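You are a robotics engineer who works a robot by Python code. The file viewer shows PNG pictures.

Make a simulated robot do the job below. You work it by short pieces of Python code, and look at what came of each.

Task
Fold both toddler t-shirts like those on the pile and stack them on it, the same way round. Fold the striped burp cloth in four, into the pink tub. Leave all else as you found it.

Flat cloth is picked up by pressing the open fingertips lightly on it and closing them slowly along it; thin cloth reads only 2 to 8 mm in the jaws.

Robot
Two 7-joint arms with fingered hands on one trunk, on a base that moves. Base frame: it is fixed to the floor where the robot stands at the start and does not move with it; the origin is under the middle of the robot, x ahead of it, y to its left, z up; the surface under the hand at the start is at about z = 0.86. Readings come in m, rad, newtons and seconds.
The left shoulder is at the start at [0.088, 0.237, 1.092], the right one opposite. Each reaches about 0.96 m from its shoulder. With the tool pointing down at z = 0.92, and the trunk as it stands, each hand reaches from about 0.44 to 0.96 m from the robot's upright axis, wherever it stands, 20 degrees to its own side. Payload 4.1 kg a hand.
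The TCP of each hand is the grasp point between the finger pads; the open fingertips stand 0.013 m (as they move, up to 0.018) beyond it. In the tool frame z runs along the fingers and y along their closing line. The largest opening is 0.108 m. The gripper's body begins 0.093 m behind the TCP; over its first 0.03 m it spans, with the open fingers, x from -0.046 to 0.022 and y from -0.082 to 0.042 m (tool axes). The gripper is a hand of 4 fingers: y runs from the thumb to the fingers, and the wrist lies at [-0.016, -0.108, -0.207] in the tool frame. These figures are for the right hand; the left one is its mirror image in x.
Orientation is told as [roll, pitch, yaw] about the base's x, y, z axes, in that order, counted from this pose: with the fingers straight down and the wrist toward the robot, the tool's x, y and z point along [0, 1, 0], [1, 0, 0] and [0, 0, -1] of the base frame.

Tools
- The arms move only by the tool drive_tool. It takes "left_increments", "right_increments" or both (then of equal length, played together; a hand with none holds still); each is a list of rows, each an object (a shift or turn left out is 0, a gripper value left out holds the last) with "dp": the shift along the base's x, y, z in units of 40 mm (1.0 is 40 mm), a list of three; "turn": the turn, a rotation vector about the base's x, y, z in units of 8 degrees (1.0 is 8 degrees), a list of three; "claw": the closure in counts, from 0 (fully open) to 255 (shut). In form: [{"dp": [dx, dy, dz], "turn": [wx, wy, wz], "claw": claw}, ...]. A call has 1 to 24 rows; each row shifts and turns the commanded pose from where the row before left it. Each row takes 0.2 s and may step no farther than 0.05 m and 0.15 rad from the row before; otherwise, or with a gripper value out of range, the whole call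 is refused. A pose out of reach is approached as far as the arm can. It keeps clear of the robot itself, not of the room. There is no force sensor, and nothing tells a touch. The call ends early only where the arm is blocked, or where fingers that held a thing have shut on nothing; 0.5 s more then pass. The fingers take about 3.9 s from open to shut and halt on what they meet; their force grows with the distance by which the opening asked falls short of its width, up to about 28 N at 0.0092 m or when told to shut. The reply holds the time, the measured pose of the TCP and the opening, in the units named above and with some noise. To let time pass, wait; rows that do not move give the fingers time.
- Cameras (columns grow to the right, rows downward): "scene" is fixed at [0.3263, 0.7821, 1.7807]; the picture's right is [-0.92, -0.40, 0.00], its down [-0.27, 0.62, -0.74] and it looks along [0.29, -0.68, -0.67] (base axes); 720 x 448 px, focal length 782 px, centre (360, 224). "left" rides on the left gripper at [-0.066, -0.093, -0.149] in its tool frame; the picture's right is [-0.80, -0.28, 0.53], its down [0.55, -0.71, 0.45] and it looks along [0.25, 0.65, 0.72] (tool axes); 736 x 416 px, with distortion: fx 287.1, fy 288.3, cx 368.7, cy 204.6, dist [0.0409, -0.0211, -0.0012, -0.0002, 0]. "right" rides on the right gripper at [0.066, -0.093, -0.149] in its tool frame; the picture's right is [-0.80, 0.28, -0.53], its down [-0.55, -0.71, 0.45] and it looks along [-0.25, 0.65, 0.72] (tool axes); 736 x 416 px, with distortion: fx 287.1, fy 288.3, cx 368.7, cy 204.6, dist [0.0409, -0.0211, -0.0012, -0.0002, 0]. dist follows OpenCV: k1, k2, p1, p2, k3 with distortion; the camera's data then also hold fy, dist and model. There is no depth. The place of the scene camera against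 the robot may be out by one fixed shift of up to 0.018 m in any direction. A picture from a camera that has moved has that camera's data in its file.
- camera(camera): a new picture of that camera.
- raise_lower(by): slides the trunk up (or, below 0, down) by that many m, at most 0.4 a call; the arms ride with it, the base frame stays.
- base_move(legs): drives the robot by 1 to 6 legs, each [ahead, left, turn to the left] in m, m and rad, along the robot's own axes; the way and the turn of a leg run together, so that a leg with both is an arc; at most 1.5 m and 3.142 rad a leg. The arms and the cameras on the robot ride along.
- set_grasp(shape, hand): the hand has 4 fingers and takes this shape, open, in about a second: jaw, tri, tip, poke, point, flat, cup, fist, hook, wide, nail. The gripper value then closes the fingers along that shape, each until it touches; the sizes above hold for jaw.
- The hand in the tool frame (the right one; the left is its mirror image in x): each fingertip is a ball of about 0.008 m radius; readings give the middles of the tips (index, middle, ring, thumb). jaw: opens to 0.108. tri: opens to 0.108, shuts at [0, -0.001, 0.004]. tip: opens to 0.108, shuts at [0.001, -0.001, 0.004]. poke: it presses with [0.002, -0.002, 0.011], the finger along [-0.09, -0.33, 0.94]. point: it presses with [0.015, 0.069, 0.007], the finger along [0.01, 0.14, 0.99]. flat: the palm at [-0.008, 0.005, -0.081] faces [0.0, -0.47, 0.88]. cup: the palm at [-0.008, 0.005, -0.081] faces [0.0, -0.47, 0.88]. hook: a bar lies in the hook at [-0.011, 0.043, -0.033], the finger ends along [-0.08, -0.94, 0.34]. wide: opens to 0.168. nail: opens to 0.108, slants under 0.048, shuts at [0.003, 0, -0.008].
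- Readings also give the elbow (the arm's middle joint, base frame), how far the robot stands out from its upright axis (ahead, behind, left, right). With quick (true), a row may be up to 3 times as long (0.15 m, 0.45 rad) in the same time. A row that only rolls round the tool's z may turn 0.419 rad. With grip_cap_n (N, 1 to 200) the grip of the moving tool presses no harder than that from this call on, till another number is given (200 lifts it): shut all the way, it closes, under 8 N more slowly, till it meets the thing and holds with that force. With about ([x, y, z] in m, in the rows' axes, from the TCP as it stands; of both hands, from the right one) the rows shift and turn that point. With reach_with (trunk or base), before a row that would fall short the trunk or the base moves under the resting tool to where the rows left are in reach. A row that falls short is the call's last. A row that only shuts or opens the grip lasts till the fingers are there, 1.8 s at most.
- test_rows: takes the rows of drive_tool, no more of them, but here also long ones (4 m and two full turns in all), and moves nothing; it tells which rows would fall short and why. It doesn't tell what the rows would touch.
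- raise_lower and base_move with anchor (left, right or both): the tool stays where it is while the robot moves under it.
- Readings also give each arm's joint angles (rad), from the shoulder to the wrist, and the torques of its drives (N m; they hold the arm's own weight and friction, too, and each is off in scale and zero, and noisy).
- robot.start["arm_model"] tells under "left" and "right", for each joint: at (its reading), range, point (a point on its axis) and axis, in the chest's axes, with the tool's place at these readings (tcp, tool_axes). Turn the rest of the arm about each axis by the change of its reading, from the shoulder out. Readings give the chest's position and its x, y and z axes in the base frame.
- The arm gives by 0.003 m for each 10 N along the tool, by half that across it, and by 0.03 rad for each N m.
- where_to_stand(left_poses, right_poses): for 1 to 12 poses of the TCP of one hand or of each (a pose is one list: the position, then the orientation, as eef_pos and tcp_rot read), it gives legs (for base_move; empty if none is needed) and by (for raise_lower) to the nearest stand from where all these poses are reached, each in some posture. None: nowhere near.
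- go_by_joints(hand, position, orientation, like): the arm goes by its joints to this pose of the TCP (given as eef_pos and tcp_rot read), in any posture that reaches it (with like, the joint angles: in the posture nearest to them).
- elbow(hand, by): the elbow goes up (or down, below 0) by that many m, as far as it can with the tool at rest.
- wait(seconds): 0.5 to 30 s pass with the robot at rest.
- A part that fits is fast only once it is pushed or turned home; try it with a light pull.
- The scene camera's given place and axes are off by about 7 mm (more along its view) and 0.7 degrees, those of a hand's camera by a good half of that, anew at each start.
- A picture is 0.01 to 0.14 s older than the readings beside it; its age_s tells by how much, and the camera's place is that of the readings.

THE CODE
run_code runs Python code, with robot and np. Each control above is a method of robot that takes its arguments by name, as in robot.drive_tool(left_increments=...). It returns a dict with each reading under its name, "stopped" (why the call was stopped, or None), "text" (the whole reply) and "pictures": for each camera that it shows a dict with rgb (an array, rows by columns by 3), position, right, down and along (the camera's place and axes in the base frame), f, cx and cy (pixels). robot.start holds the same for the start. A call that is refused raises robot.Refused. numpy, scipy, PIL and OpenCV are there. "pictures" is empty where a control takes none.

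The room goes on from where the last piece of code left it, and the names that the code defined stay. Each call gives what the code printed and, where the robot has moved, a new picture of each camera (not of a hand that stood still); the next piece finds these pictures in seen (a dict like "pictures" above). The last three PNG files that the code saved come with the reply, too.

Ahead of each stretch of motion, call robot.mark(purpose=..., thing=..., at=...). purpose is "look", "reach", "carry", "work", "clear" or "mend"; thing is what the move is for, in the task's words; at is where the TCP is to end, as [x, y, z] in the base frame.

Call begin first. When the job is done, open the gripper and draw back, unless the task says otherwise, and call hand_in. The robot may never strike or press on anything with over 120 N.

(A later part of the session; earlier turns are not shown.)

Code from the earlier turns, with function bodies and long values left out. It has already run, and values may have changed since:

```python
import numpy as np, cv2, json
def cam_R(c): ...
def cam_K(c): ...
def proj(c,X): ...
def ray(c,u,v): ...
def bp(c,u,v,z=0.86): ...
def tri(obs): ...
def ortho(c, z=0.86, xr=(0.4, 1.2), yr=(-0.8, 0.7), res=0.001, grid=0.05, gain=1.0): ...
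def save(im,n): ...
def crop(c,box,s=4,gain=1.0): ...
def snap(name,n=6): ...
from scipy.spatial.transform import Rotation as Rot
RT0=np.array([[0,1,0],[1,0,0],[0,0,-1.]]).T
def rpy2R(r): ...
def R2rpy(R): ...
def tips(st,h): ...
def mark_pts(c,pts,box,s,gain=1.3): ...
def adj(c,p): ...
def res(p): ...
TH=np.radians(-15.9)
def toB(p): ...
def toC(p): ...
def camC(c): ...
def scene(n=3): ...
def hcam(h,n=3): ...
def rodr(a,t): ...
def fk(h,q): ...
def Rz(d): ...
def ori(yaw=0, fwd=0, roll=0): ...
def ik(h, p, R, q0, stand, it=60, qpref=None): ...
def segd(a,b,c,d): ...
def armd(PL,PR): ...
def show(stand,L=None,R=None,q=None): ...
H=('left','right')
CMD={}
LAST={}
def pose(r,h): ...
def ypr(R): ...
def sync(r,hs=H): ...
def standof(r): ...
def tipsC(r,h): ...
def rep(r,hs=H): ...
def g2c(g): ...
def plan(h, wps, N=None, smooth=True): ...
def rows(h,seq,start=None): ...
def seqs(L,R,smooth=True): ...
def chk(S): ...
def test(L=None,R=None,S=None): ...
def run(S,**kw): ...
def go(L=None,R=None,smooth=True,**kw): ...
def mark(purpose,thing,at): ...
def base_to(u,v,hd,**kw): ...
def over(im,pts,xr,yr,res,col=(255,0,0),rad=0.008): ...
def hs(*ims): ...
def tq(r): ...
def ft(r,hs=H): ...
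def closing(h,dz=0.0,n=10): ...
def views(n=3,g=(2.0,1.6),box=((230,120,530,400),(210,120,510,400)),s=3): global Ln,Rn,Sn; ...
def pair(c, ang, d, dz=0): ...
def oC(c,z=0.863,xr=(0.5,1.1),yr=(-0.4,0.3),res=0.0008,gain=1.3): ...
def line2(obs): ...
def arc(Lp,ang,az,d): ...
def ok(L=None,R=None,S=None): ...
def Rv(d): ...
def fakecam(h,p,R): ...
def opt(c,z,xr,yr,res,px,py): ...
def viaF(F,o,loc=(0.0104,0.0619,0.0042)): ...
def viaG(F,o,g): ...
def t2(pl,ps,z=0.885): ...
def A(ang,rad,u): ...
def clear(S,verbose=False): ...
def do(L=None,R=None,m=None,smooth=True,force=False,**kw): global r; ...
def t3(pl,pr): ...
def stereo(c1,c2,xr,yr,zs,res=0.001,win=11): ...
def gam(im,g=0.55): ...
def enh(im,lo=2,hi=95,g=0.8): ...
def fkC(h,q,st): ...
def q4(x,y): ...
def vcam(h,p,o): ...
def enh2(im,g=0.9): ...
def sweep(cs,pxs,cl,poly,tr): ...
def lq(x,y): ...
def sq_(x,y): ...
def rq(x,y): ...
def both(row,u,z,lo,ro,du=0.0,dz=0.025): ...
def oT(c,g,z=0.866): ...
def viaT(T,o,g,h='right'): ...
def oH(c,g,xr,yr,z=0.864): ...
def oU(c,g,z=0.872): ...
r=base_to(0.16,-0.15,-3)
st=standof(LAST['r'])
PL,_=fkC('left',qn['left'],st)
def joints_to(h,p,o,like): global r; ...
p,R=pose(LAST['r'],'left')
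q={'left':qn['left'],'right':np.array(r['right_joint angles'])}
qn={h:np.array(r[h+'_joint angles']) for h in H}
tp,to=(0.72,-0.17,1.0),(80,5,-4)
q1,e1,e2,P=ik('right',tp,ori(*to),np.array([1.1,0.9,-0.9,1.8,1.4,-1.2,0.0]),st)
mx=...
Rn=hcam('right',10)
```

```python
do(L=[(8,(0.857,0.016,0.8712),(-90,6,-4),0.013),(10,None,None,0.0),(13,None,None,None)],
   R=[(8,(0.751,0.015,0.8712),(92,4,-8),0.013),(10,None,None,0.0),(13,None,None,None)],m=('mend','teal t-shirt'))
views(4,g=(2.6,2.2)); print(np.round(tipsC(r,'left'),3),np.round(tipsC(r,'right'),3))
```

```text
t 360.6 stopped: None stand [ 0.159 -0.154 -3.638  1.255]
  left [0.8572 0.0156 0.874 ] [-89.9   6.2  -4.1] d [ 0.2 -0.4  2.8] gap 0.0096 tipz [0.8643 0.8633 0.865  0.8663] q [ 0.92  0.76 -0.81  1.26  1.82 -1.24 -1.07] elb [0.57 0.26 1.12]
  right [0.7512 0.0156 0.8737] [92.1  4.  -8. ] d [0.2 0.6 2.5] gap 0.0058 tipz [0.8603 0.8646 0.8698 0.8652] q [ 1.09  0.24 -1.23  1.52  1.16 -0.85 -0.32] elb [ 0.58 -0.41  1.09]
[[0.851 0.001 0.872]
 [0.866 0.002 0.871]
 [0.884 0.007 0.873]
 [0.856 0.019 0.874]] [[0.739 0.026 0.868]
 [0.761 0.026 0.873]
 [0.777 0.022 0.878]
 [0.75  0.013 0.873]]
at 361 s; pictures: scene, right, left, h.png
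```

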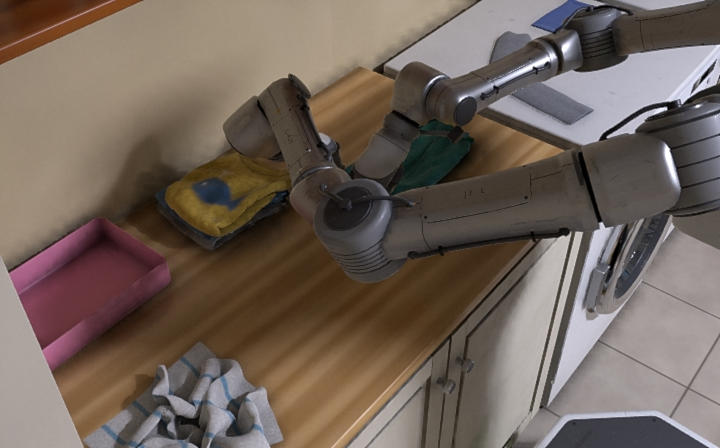

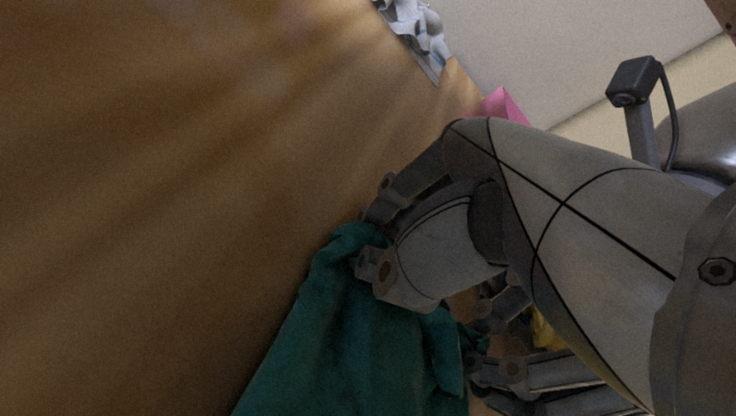

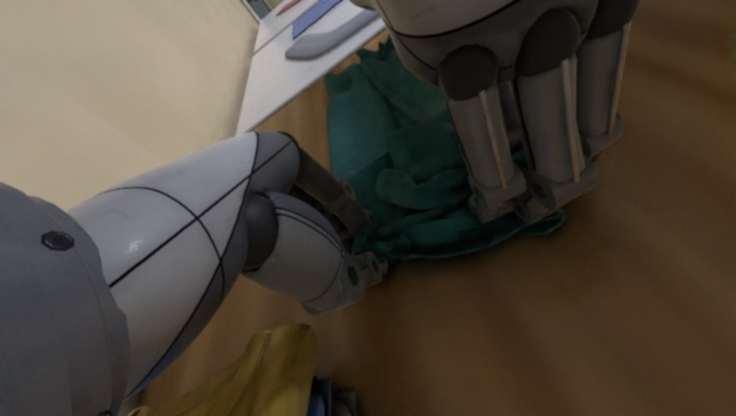

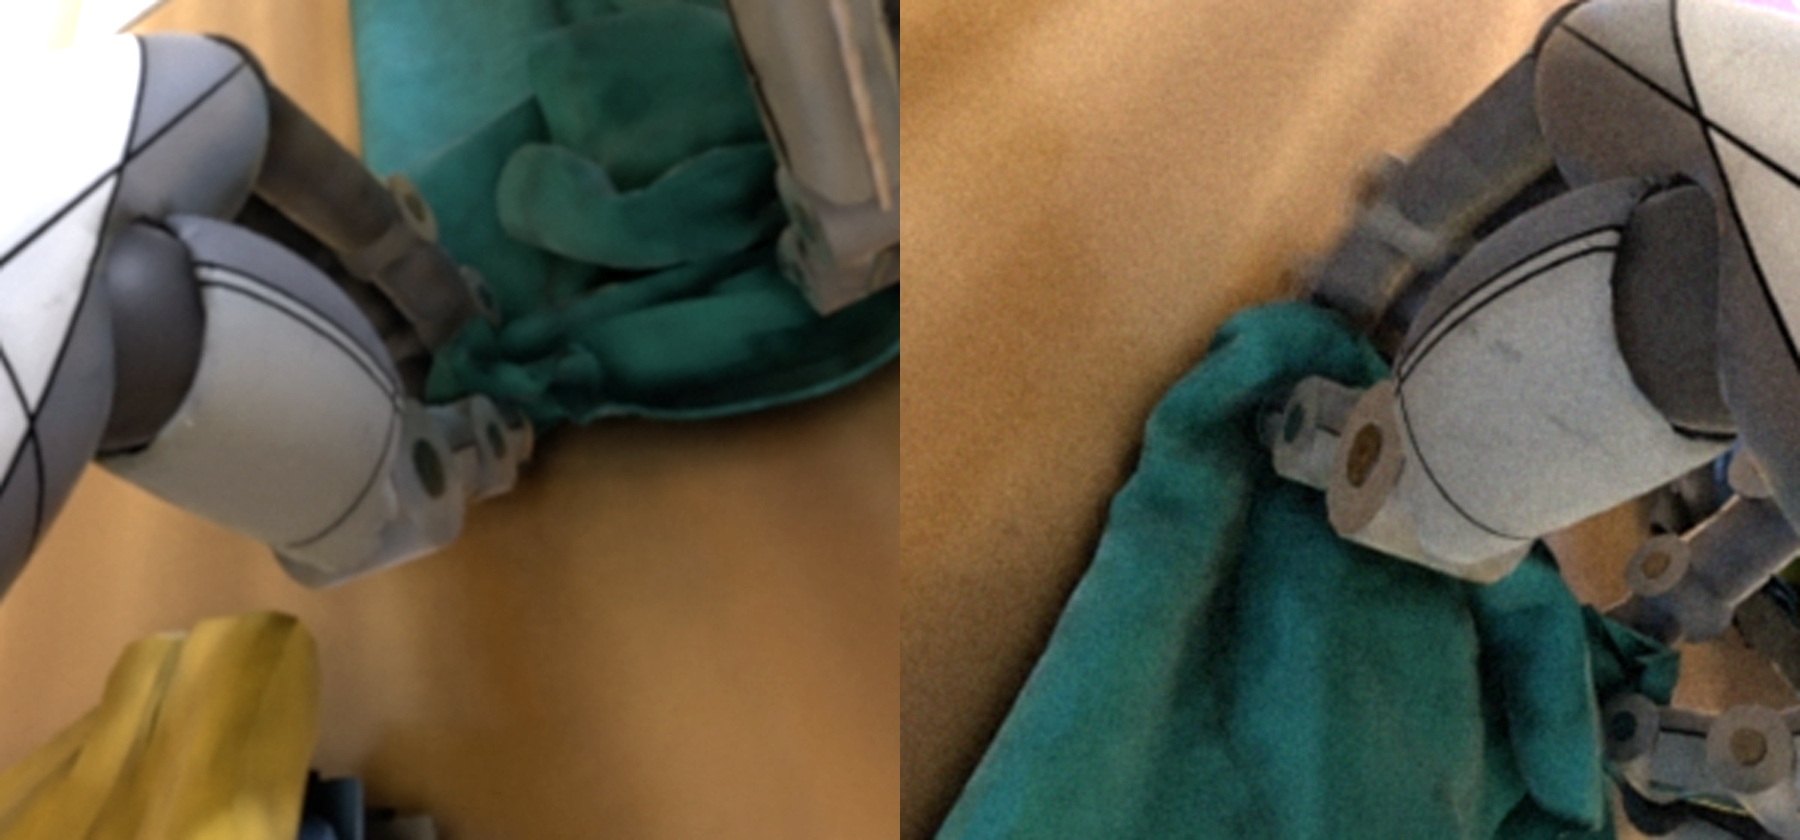

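```python
path=[(4,0.006,0.905,3,7),(9,-0.035,0.962,-3,13),(14,-0.112,0.995,-9,20),(19,-0.188,0.968,-16,28),(24,-0.238,0.918,-22,35)]
do(L=[(k,(0.858,v,z),(-90+k*0.25,fl,-4),None) for k,v,z,fl,fr in path],R=[(k,(0.748,v,z),(91,fr,-8),None) for k,v,z,fl,fr in path],m=('work','teal t-shirt'))
Rn,Ln,Sn=hcam('right',6),hcam('left',4),scene(4)
def oV(c,g,z=0.885): return gam(ortho(c,z,(0.68,0.92),(-0.36,-0.06),0.0005,gain=g),0.7)
save(hs(oV(Ln,1.6),oV(Rn,2.2),oV(Sn,1.3)),'o.png')
```

```text
t 367.9 stopped: None stand [ 0.159 -0.154 -3.638  1.255]
  left [ 0.8578 -0.2389  0.9177] [-84.1 -22.   -4. ] d [-0.2 -0.9 -0.3] gap 0.0077 tipz [0.9007 0.9025 0.9052 0.9116] q [ 1.33  0.24 -1.16  1.02  1.46 -1.32 -0.4 ] elb [0.64 0.03 1.18]
  right [ 0.7481 -0.2399  0.9175] [90.8 34.9 -7.8] d [ 0.1 -1.9 -0.5] gap 0.0028 tipz [0.9113 0.9124 0.9141 0.9086] q [ 0.64  0.77 -0.69  1.75  1.99 -0.84 -1.17] elb [ 0.45 -0.63  1.05]
at 368 s; pictures: scene, right, left, o.png
```

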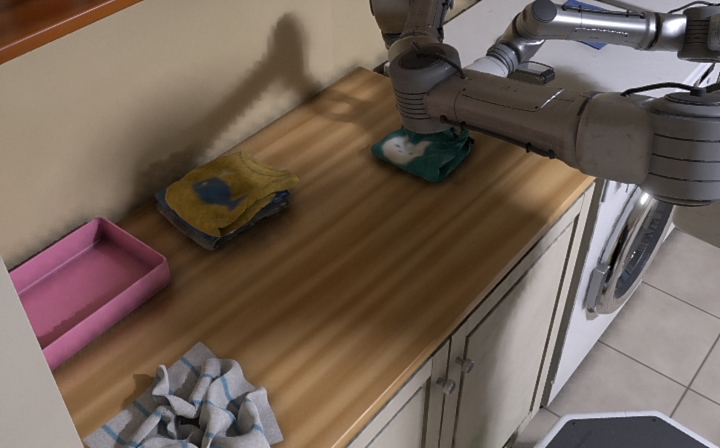

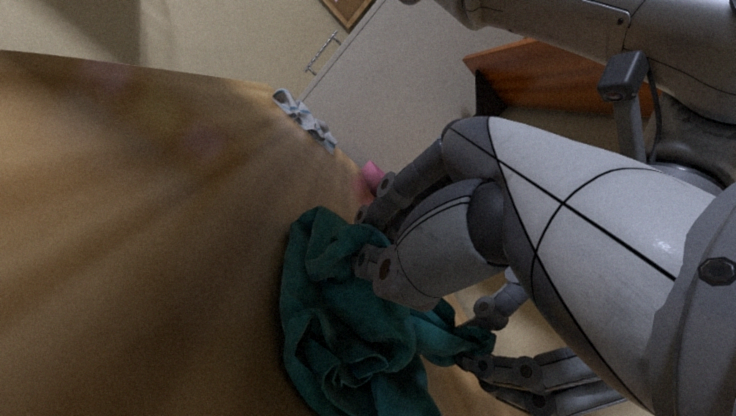

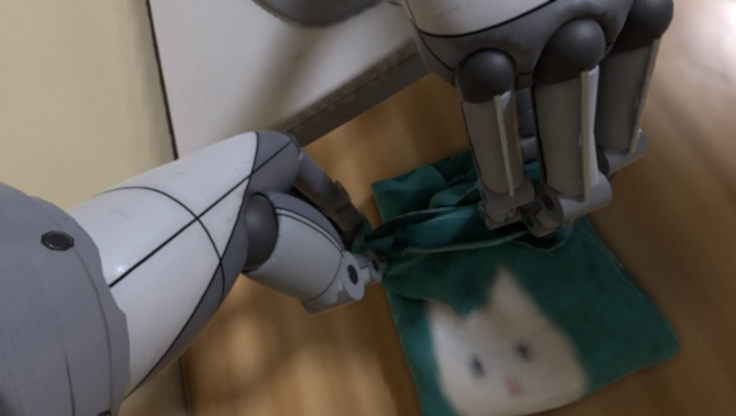

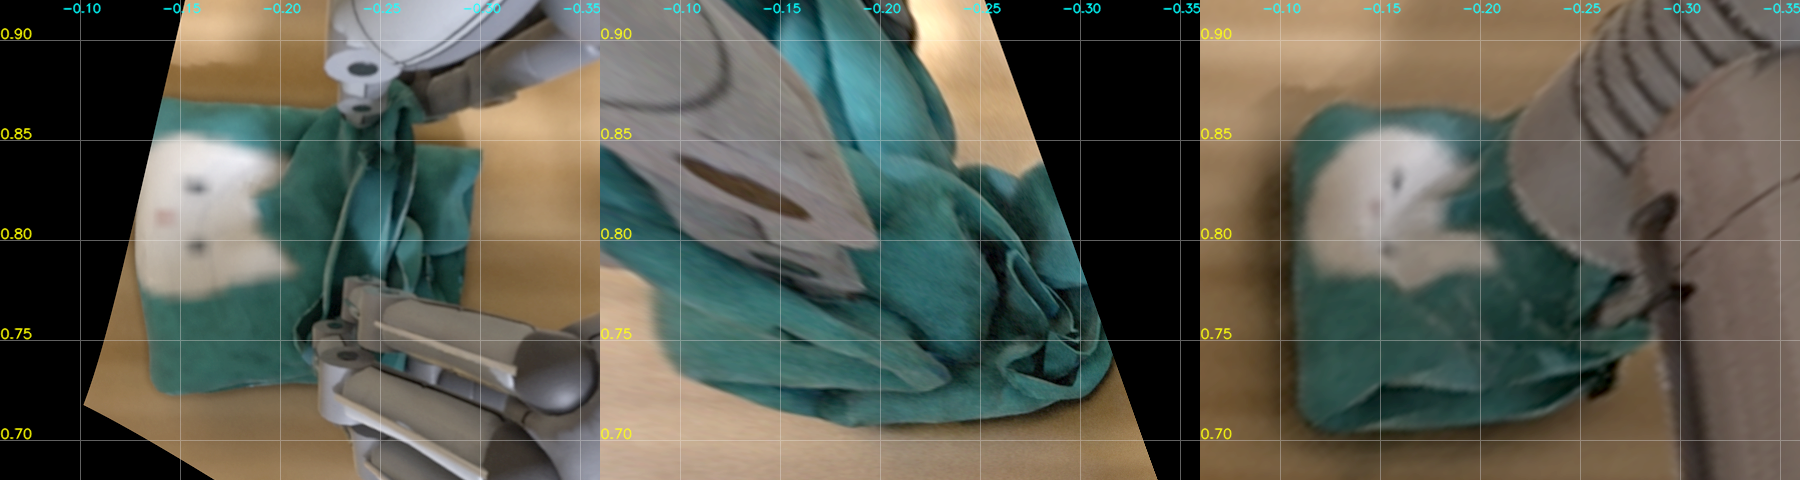

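```python
do(L=[(3,(0.858,-0.251,0.909),(-84,-22,-4),None)],R=[(3,(0.748,-0.251,0.909),(91,35,-8),None)],m=('work','teal t-shirt'))
do(L=[(5,(0.858,-0.268,0.913),(-82,-12,-4),0.028),(9,(0.857,-0.292,0.912),(-80,-4,-4),0.03),(13,(0.855,-0.30,0.95),(-75,-4,-4),None),(21,(0.83,-0.15,1.02),(-35,-8,-6),0.045)],
   R=[(5,(0.748,-0.268,0.916),(91,18,-8),0.028),(9,(0.748,-0.292,0.914),(91,6,-8),0.03),(13,(0.745,-0.305,0.95),(85,4,-6),None),(21,(0.80,-0.35,1.02),(30,-8,4),0.045)],m=('clear','teal t-shirt'))
Rn,Ln,Sn=hcam('right',8),hcam('left',4),scene(4)
save(hs(oV(Ln,1.6),oV(Rn,2.2),oV(Sn,1.3)),'o.png')
```

```text
t 369.2 stopped: None stand [ 0.159 -0.154 -3.638  1.255]
  left [ 0.8578 -0.2515  0.9087] [-84.1 -22.   -4. ] d [-0.2 -0.5 -0.3] gap 0.0077 tipz [0.8917 0.8935 0.8962 0.9026] q [ 1.34  0.19 -1.17  0.95  1.46 -1.3  -0.42] elb [0.63 0.01 1.18]
  right [ 0.7483 -0.2527  0.9083] [90.8 34.9 -7.8] d [ 0.3 -1.7 -0.7] gap 0.0028 tipz [0.9021 0.9032 0.9049 0.8994] q [ 0.62  0.77 -0.67  1.72  2.01 -0.87 -1.22] elb [ 0.44 -0.63  1.05]
t 374.6 stopped: None stand [ 0.159 -0.154 -3.638  1.256]
  left [ 0.8294 -0.15    1.02  ] [-35.3  -8.   -6.1] d [-0.6 -0.   0. ] gap 0.0442 tipz [1.0046 1.0025 1.0043 1.0135] q [ 1.16  0.71 -1.03  1.82  1.09 -1.27  0.77] elb [0.61 0.22 1.18]
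  right [ 0.8001 -0.3507  1.019 ] [30.2 -8.   4.1] d [ 0.1 -0.7 -1. ] gap 0.0445 tipz [1.003  1.0025 1.0042 1.012 ] q [ 1.03  0.96 -0.93  1.96  1.18 -1.24  0.59] elb [ 0.5  -0.66  1.19]
at 375 s; pictures: scene, right, left, o.png
```

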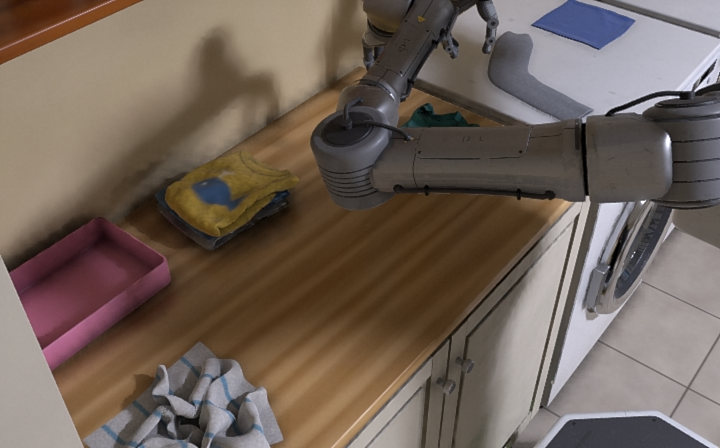

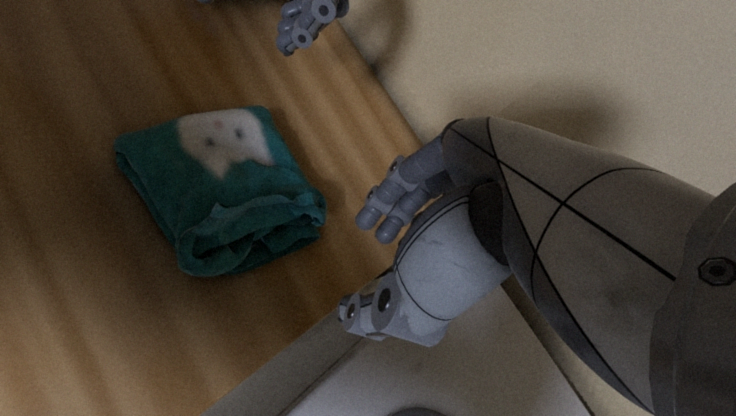

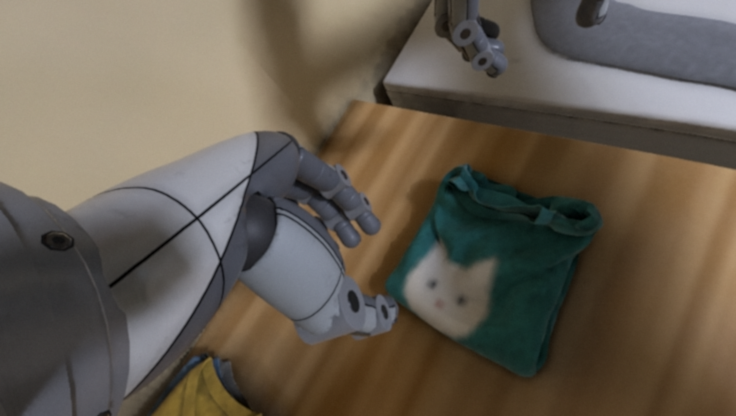

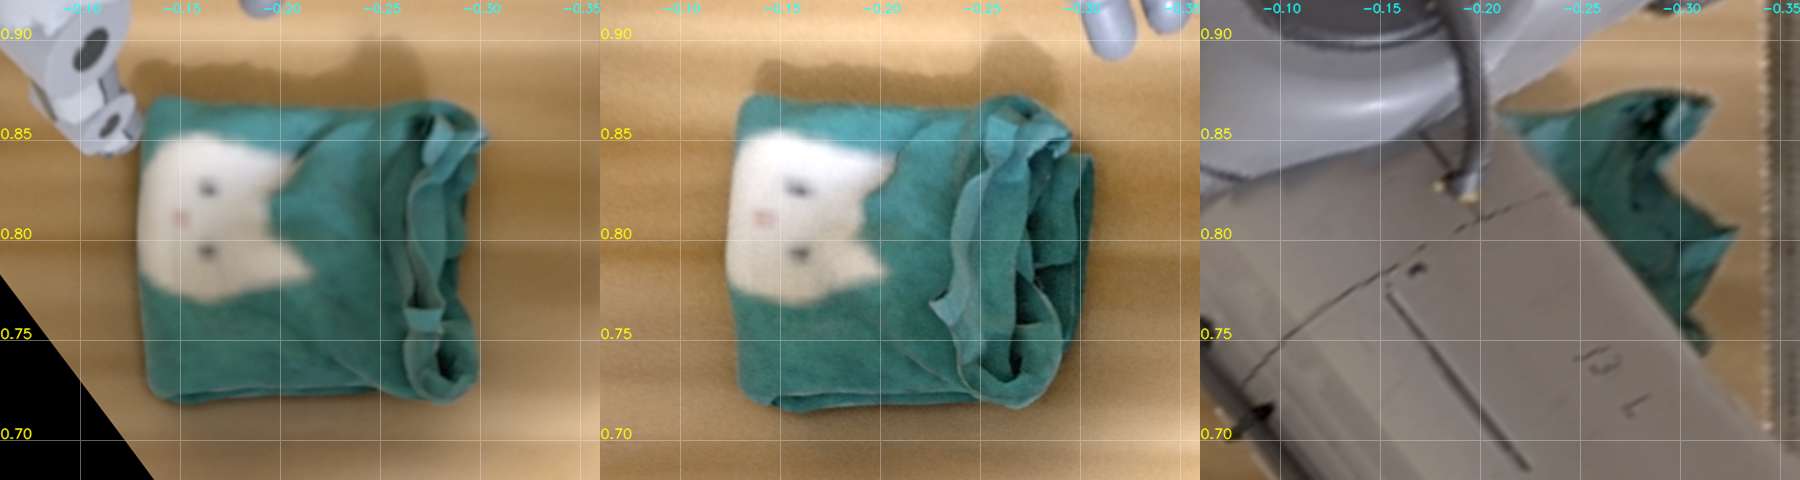

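```python
Rn=hcam('right',30); Ln=hcam('left',12)
save(enh2(crop(Rn,(100,90,340,290),7,1.0)),'a.png')
save(enh2(crop(Ln,(375,150,615,390),6,1.0)),'b.png')
for n,obs in [('eyeF',[(Ln,431,284),(Rn,238,133)]),('eyeN',[(Ln,461,301),(Rn,209,142)]),('ear',[(Ln,495,259),(Rn,221,178)]),('collar tipN',[(Ln,541,222),(Rn,216,204)]),('foldN',[(Ln,530,376),(Rn,117,141)]),('foldF',[(Ln,388,285),(Rn,264,107)])]:
    p,e=tri(obs); print(n,np.round(p,3),np.round(e,1).tolist())
```

```text
eyeF [ 0.823 -0.163  0.893] [[0.9, 0.7], [1.0, -0.3]]
eyeN [ 0.792 -0.163  0.89 ] [[0.7, 0.5], [0.8, -0.2]]
ear [ 0.78  -0.21   0.903] [[0.2, 0.1], [0.2, -0.1]]
collar tipN [ 0.758 -0.246  0.937] [[-0.2, -0.1], [-0.2, 0.1]]
foldN [ 0.723 -0.137  0.889] [[0.5, 0.4], [0.5, -0.0]]
foldF [ 0.864 -0.14   0.895] [[-0.7, -0.6], [-0.8, 0.2]]
at 375 s; pictures: a.png, b.png
```

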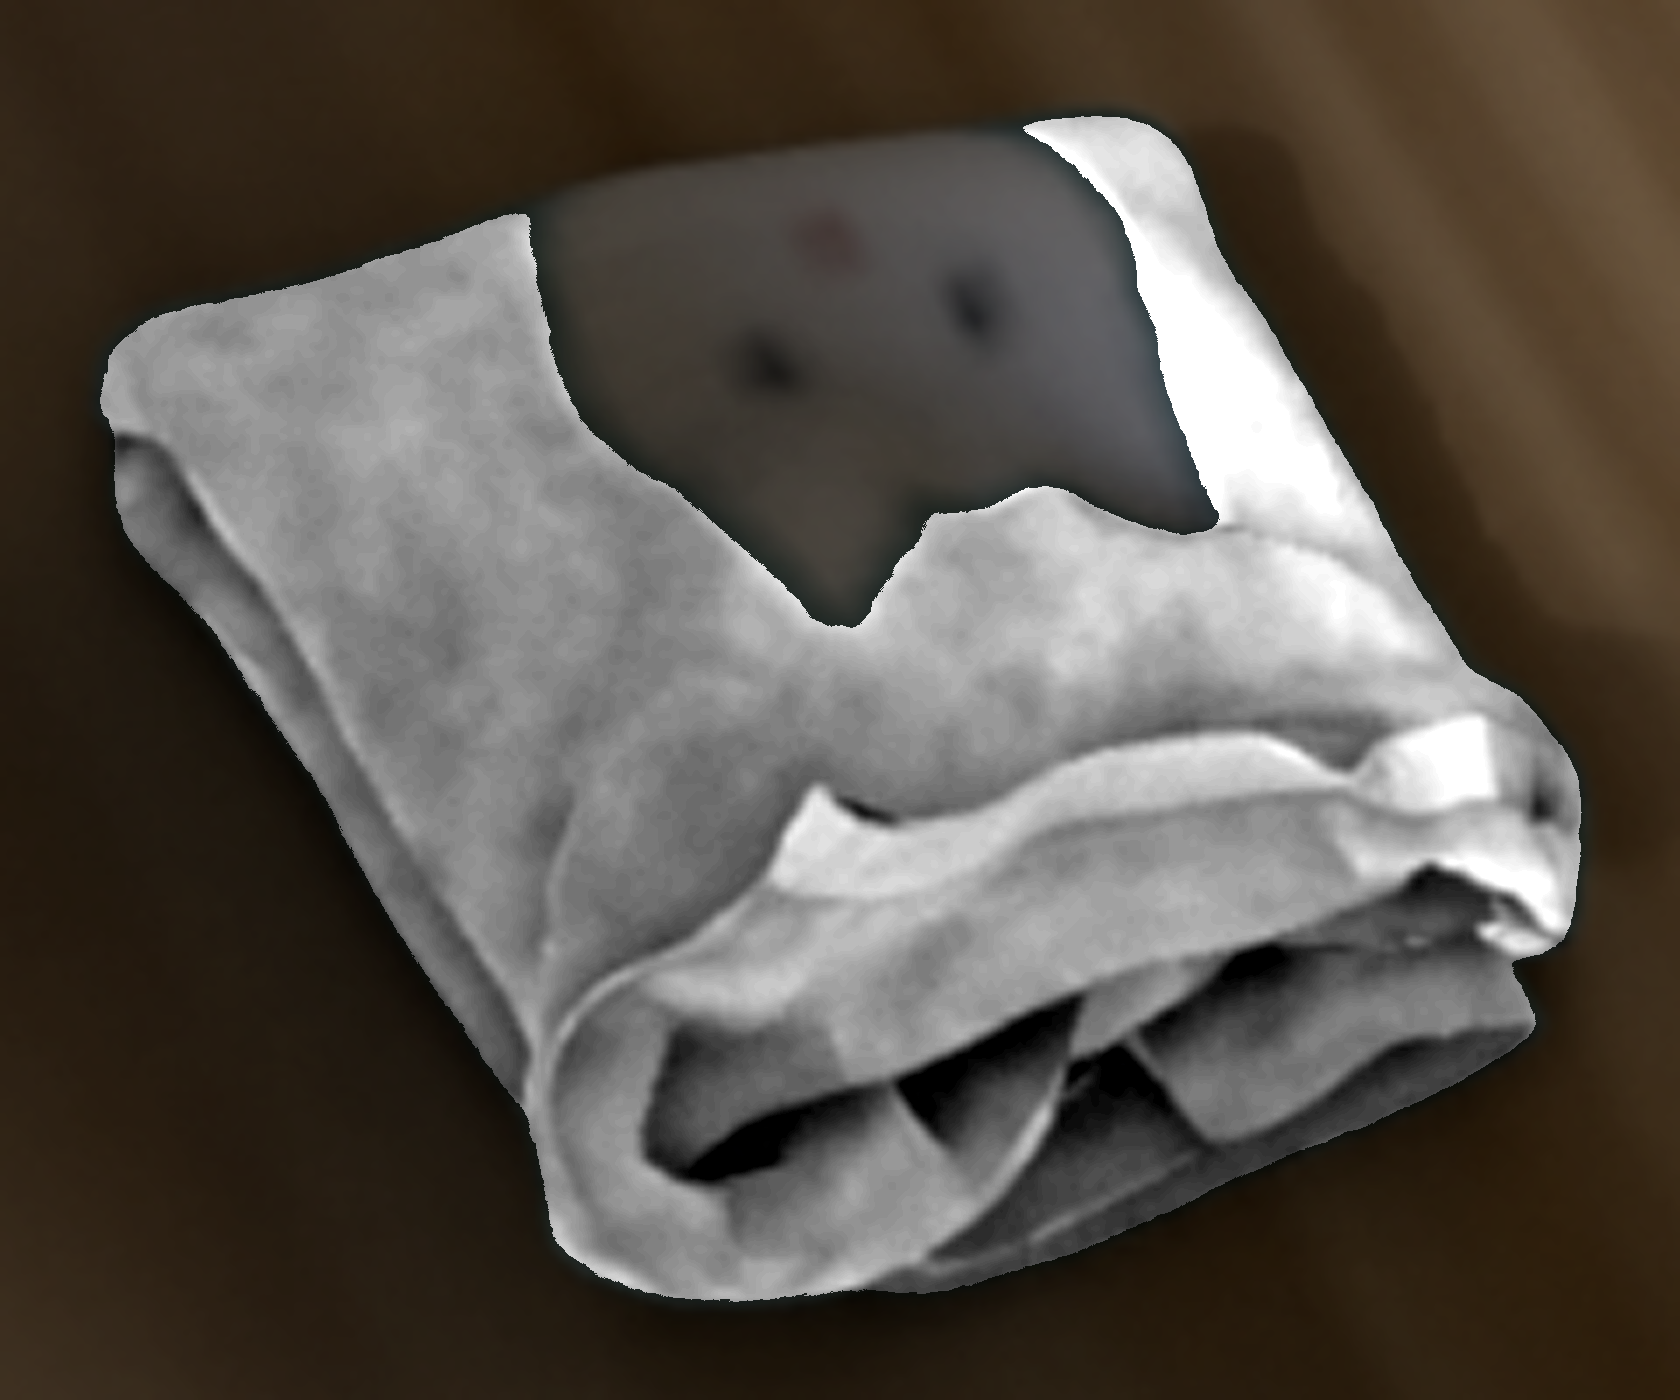

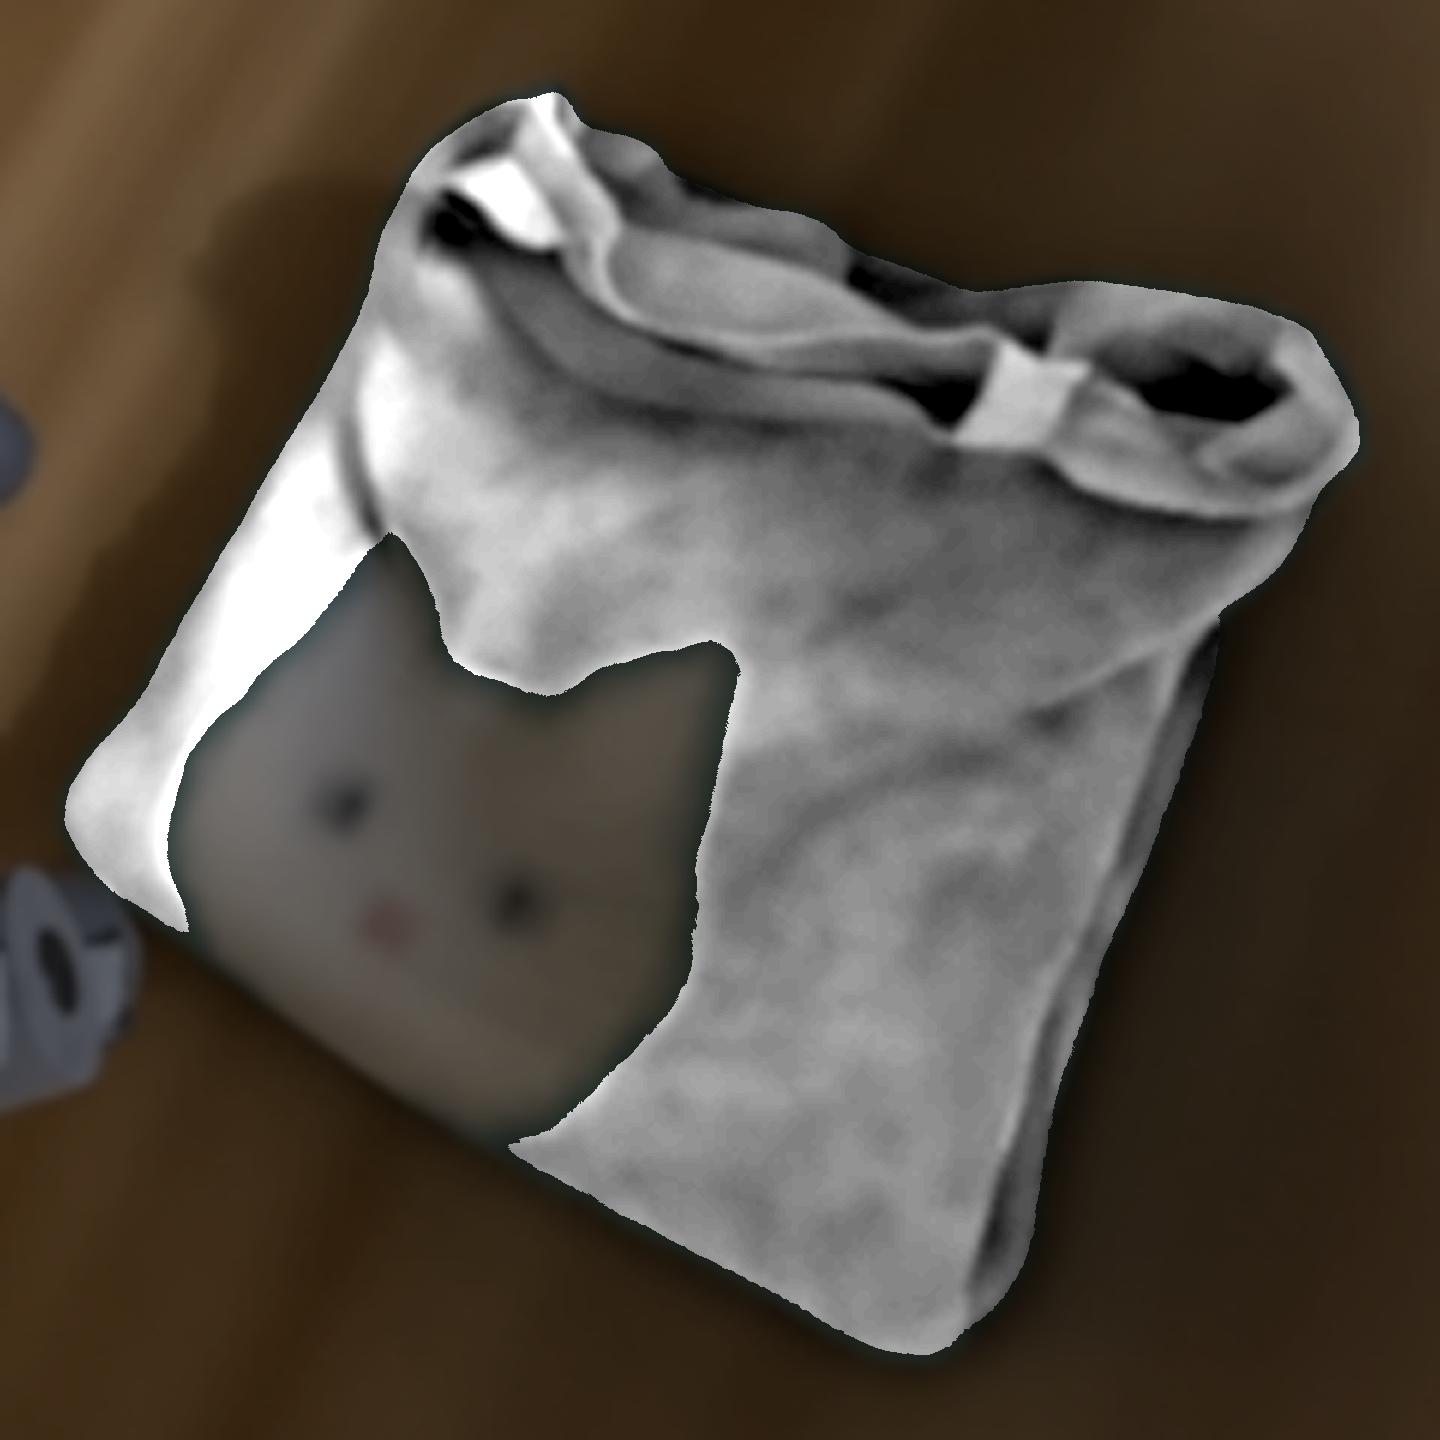

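```python
print(tri([(Ln,456.7,180.8),(Rn,311.4,192.9)]))
oR=(18,1,8)
do(L=[(9,(0.797,-0.135,0.925),(-70,36,0),0.008),(13,(0.797,-0.153,0.884),(-70,38,0),None)],
   R=[(10,(0.797,-0.225,0.985),oR,0.07),(13,(0.797,-0.209,0.96),None,None),(17,(0.797,-0.208,0.925),None,None)],m=('mend','teal t-shirt'))
views(4,g=(2.4,2.0)); print(np.round(tipsC(r,'left'),3),np.round(tipsC(r,'right'),3))
```

```text
(array([ 0.84270632, -0.26574502,  0.91975797]), [array([-1.5, -1. ]), array([-1.6,  0.6])])
t 379.1 stopped: None stand [ 0.159 -0.154 -3.638  1.254]
  left [ 0.7971 -0.1523  0.8853] [-70.2  38.    0.3] d [0.1 0.7 1.3] gap 0.0084 tipz [0.8815 0.8807 0.8847 0.868 ] q [ 1.05  0.9  -1.59  1.79  1.4   0.23 -0.21] elb [0.56 0.29 1.16]
  right [ 0.797  -0.2098  0.9246] [18.1  1.   7.6] d [-0.  -1.8 -0.4] gap 0.0695 tipz [0.914  0.9117 0.9129 0.9123] q [ 0.89  0.64 -1.08  1.92  0.59 -1.19  1.07] elb [ 0.52 -0.57  1.08]
[[ 0.792 -0.166  0.889]
 [ 0.81  -0.16   0.889]
 [ 0.826 -0.152  0.893]
 [ 0.795 -0.145  0.876]] [[ 0.834 -0.188  0.922]
 [ 0.841 -0.206  0.92 ]
 [ 0.847 -0.223  0.921]
 [ 0.757 -0.227  0.92 ]]
at 379 s; pictures: scene, right, left, h.png
```

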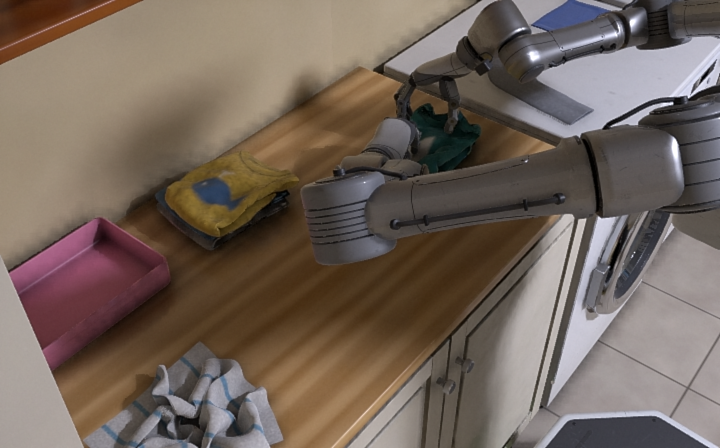

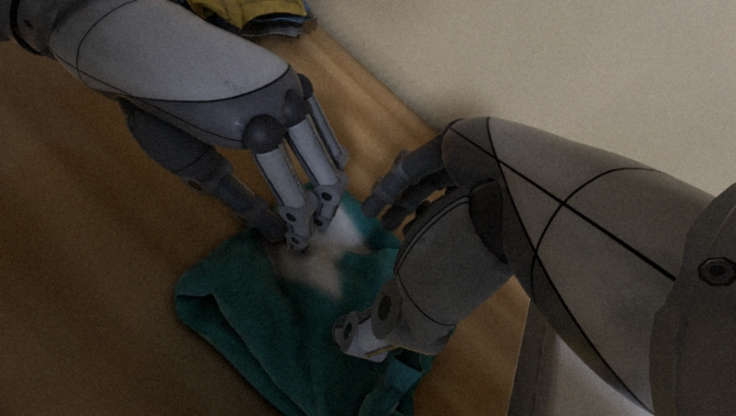

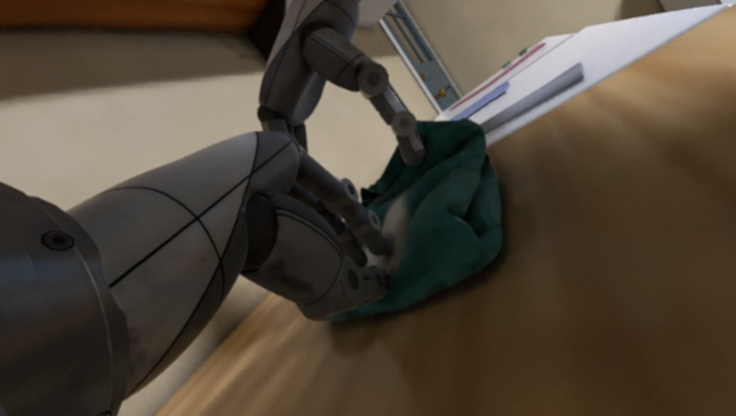

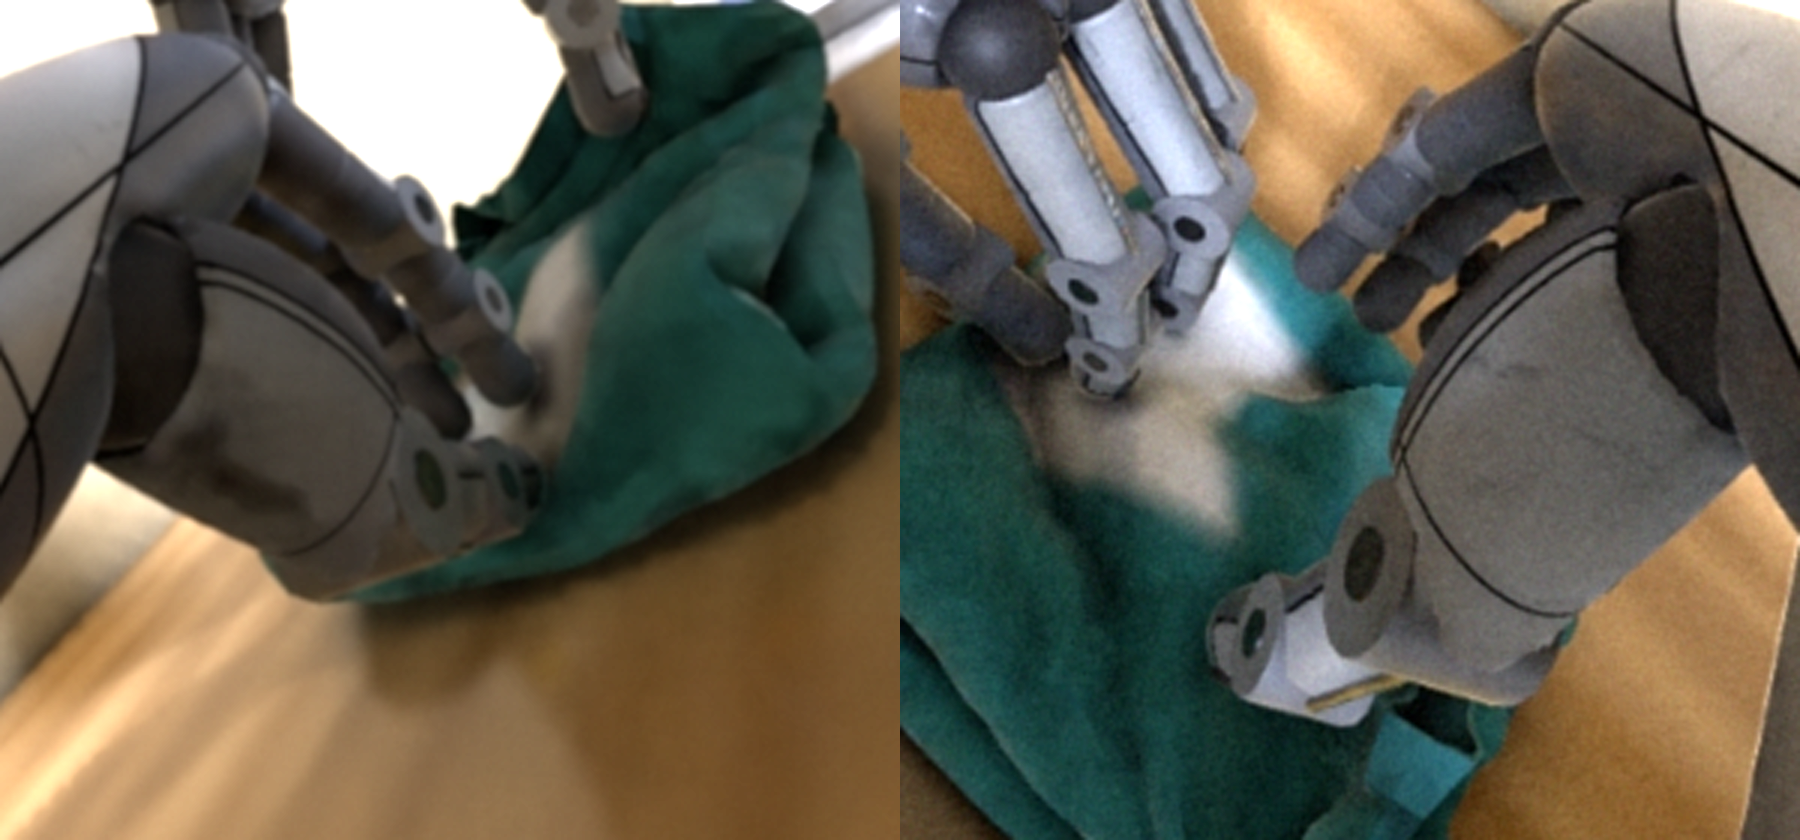

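```python
print(CMD)
views(200)
```

```text
{'left': [array([ 0.797, -0.153,  0.884]), array([[ 0.93969262,  0.26951555,  0.21056863],
       [ 0.34202014, -0.74048789, -0.57853255],
       [ 0.        ,  0.61566148, -0.78801075]]), 236], 'right': [array([ 0.797, -0.208,  0.925]), array([[-0.30831969,  0.95091167, -0.02657016],
       [ 0.94105033,  0.30896993,  0.13770209],
       [ 0.1391519 ,  0.01745241, -0.99011725]]), 90]}
at 379 s; pictures: h.png
```

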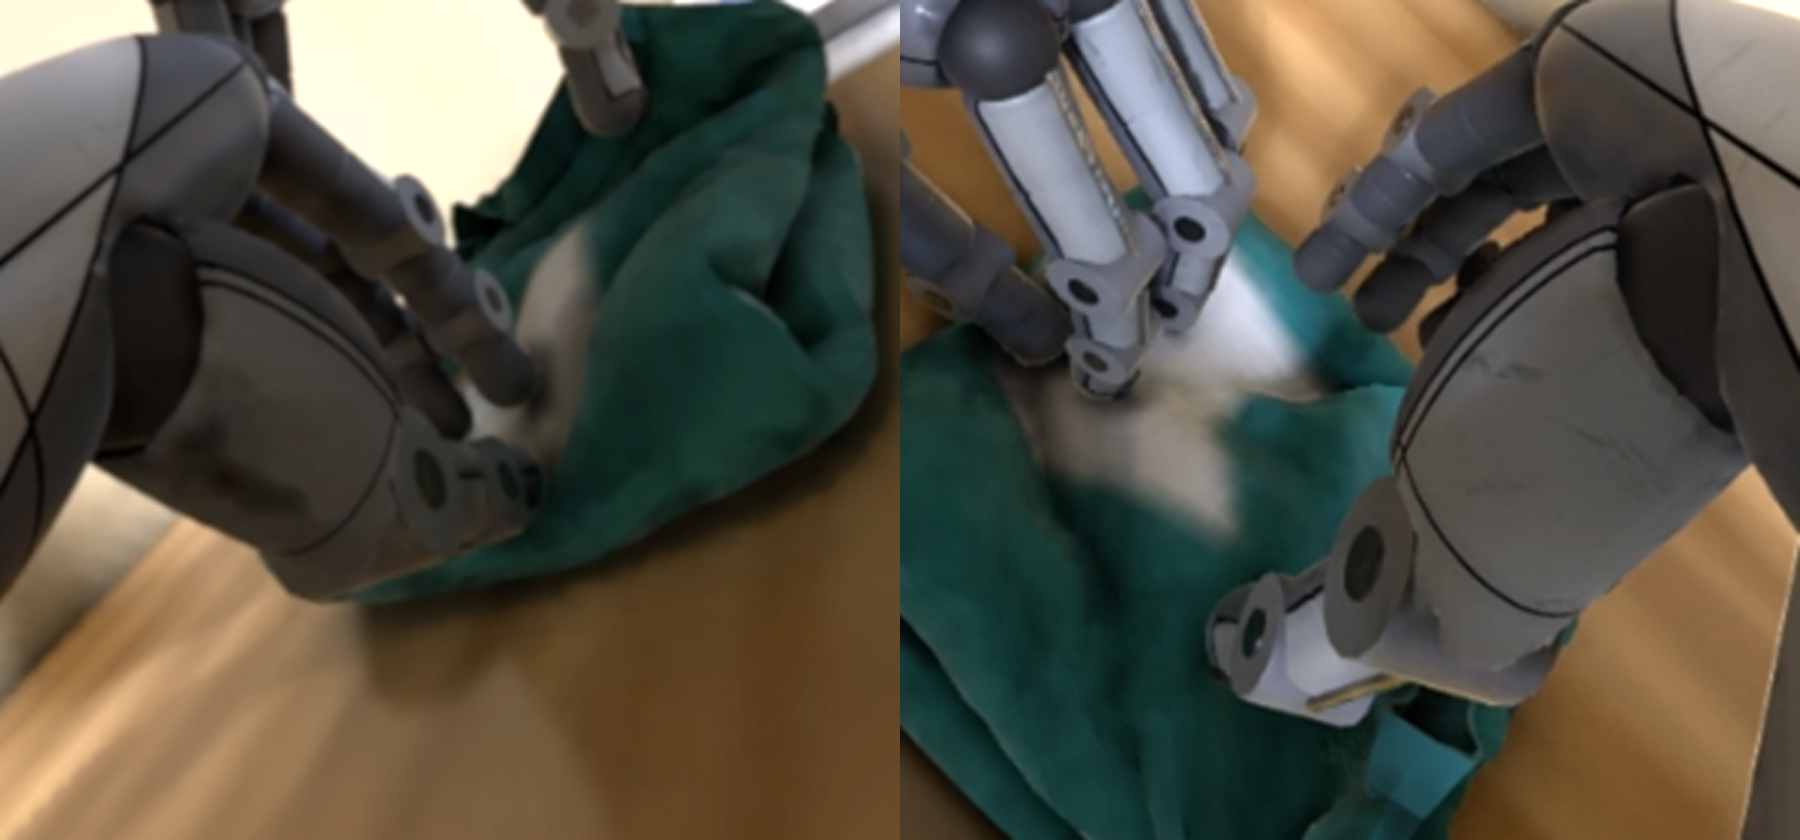

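```python
save(cv2.resize(Sn['rgb'],None,fx=2.4,fy=2.4,interpolation=cv2.INTER_CUBIC),'s.png')
save(hs(np.clip(Ln['rgb']*1.5,0,255).astype(np.uint8),np.clip(Rn['rgb']*2.0,0,255).astype(np.uint8)),'h2.png')
```

```text
at 379 s; pictures: s.png, h2.png
```

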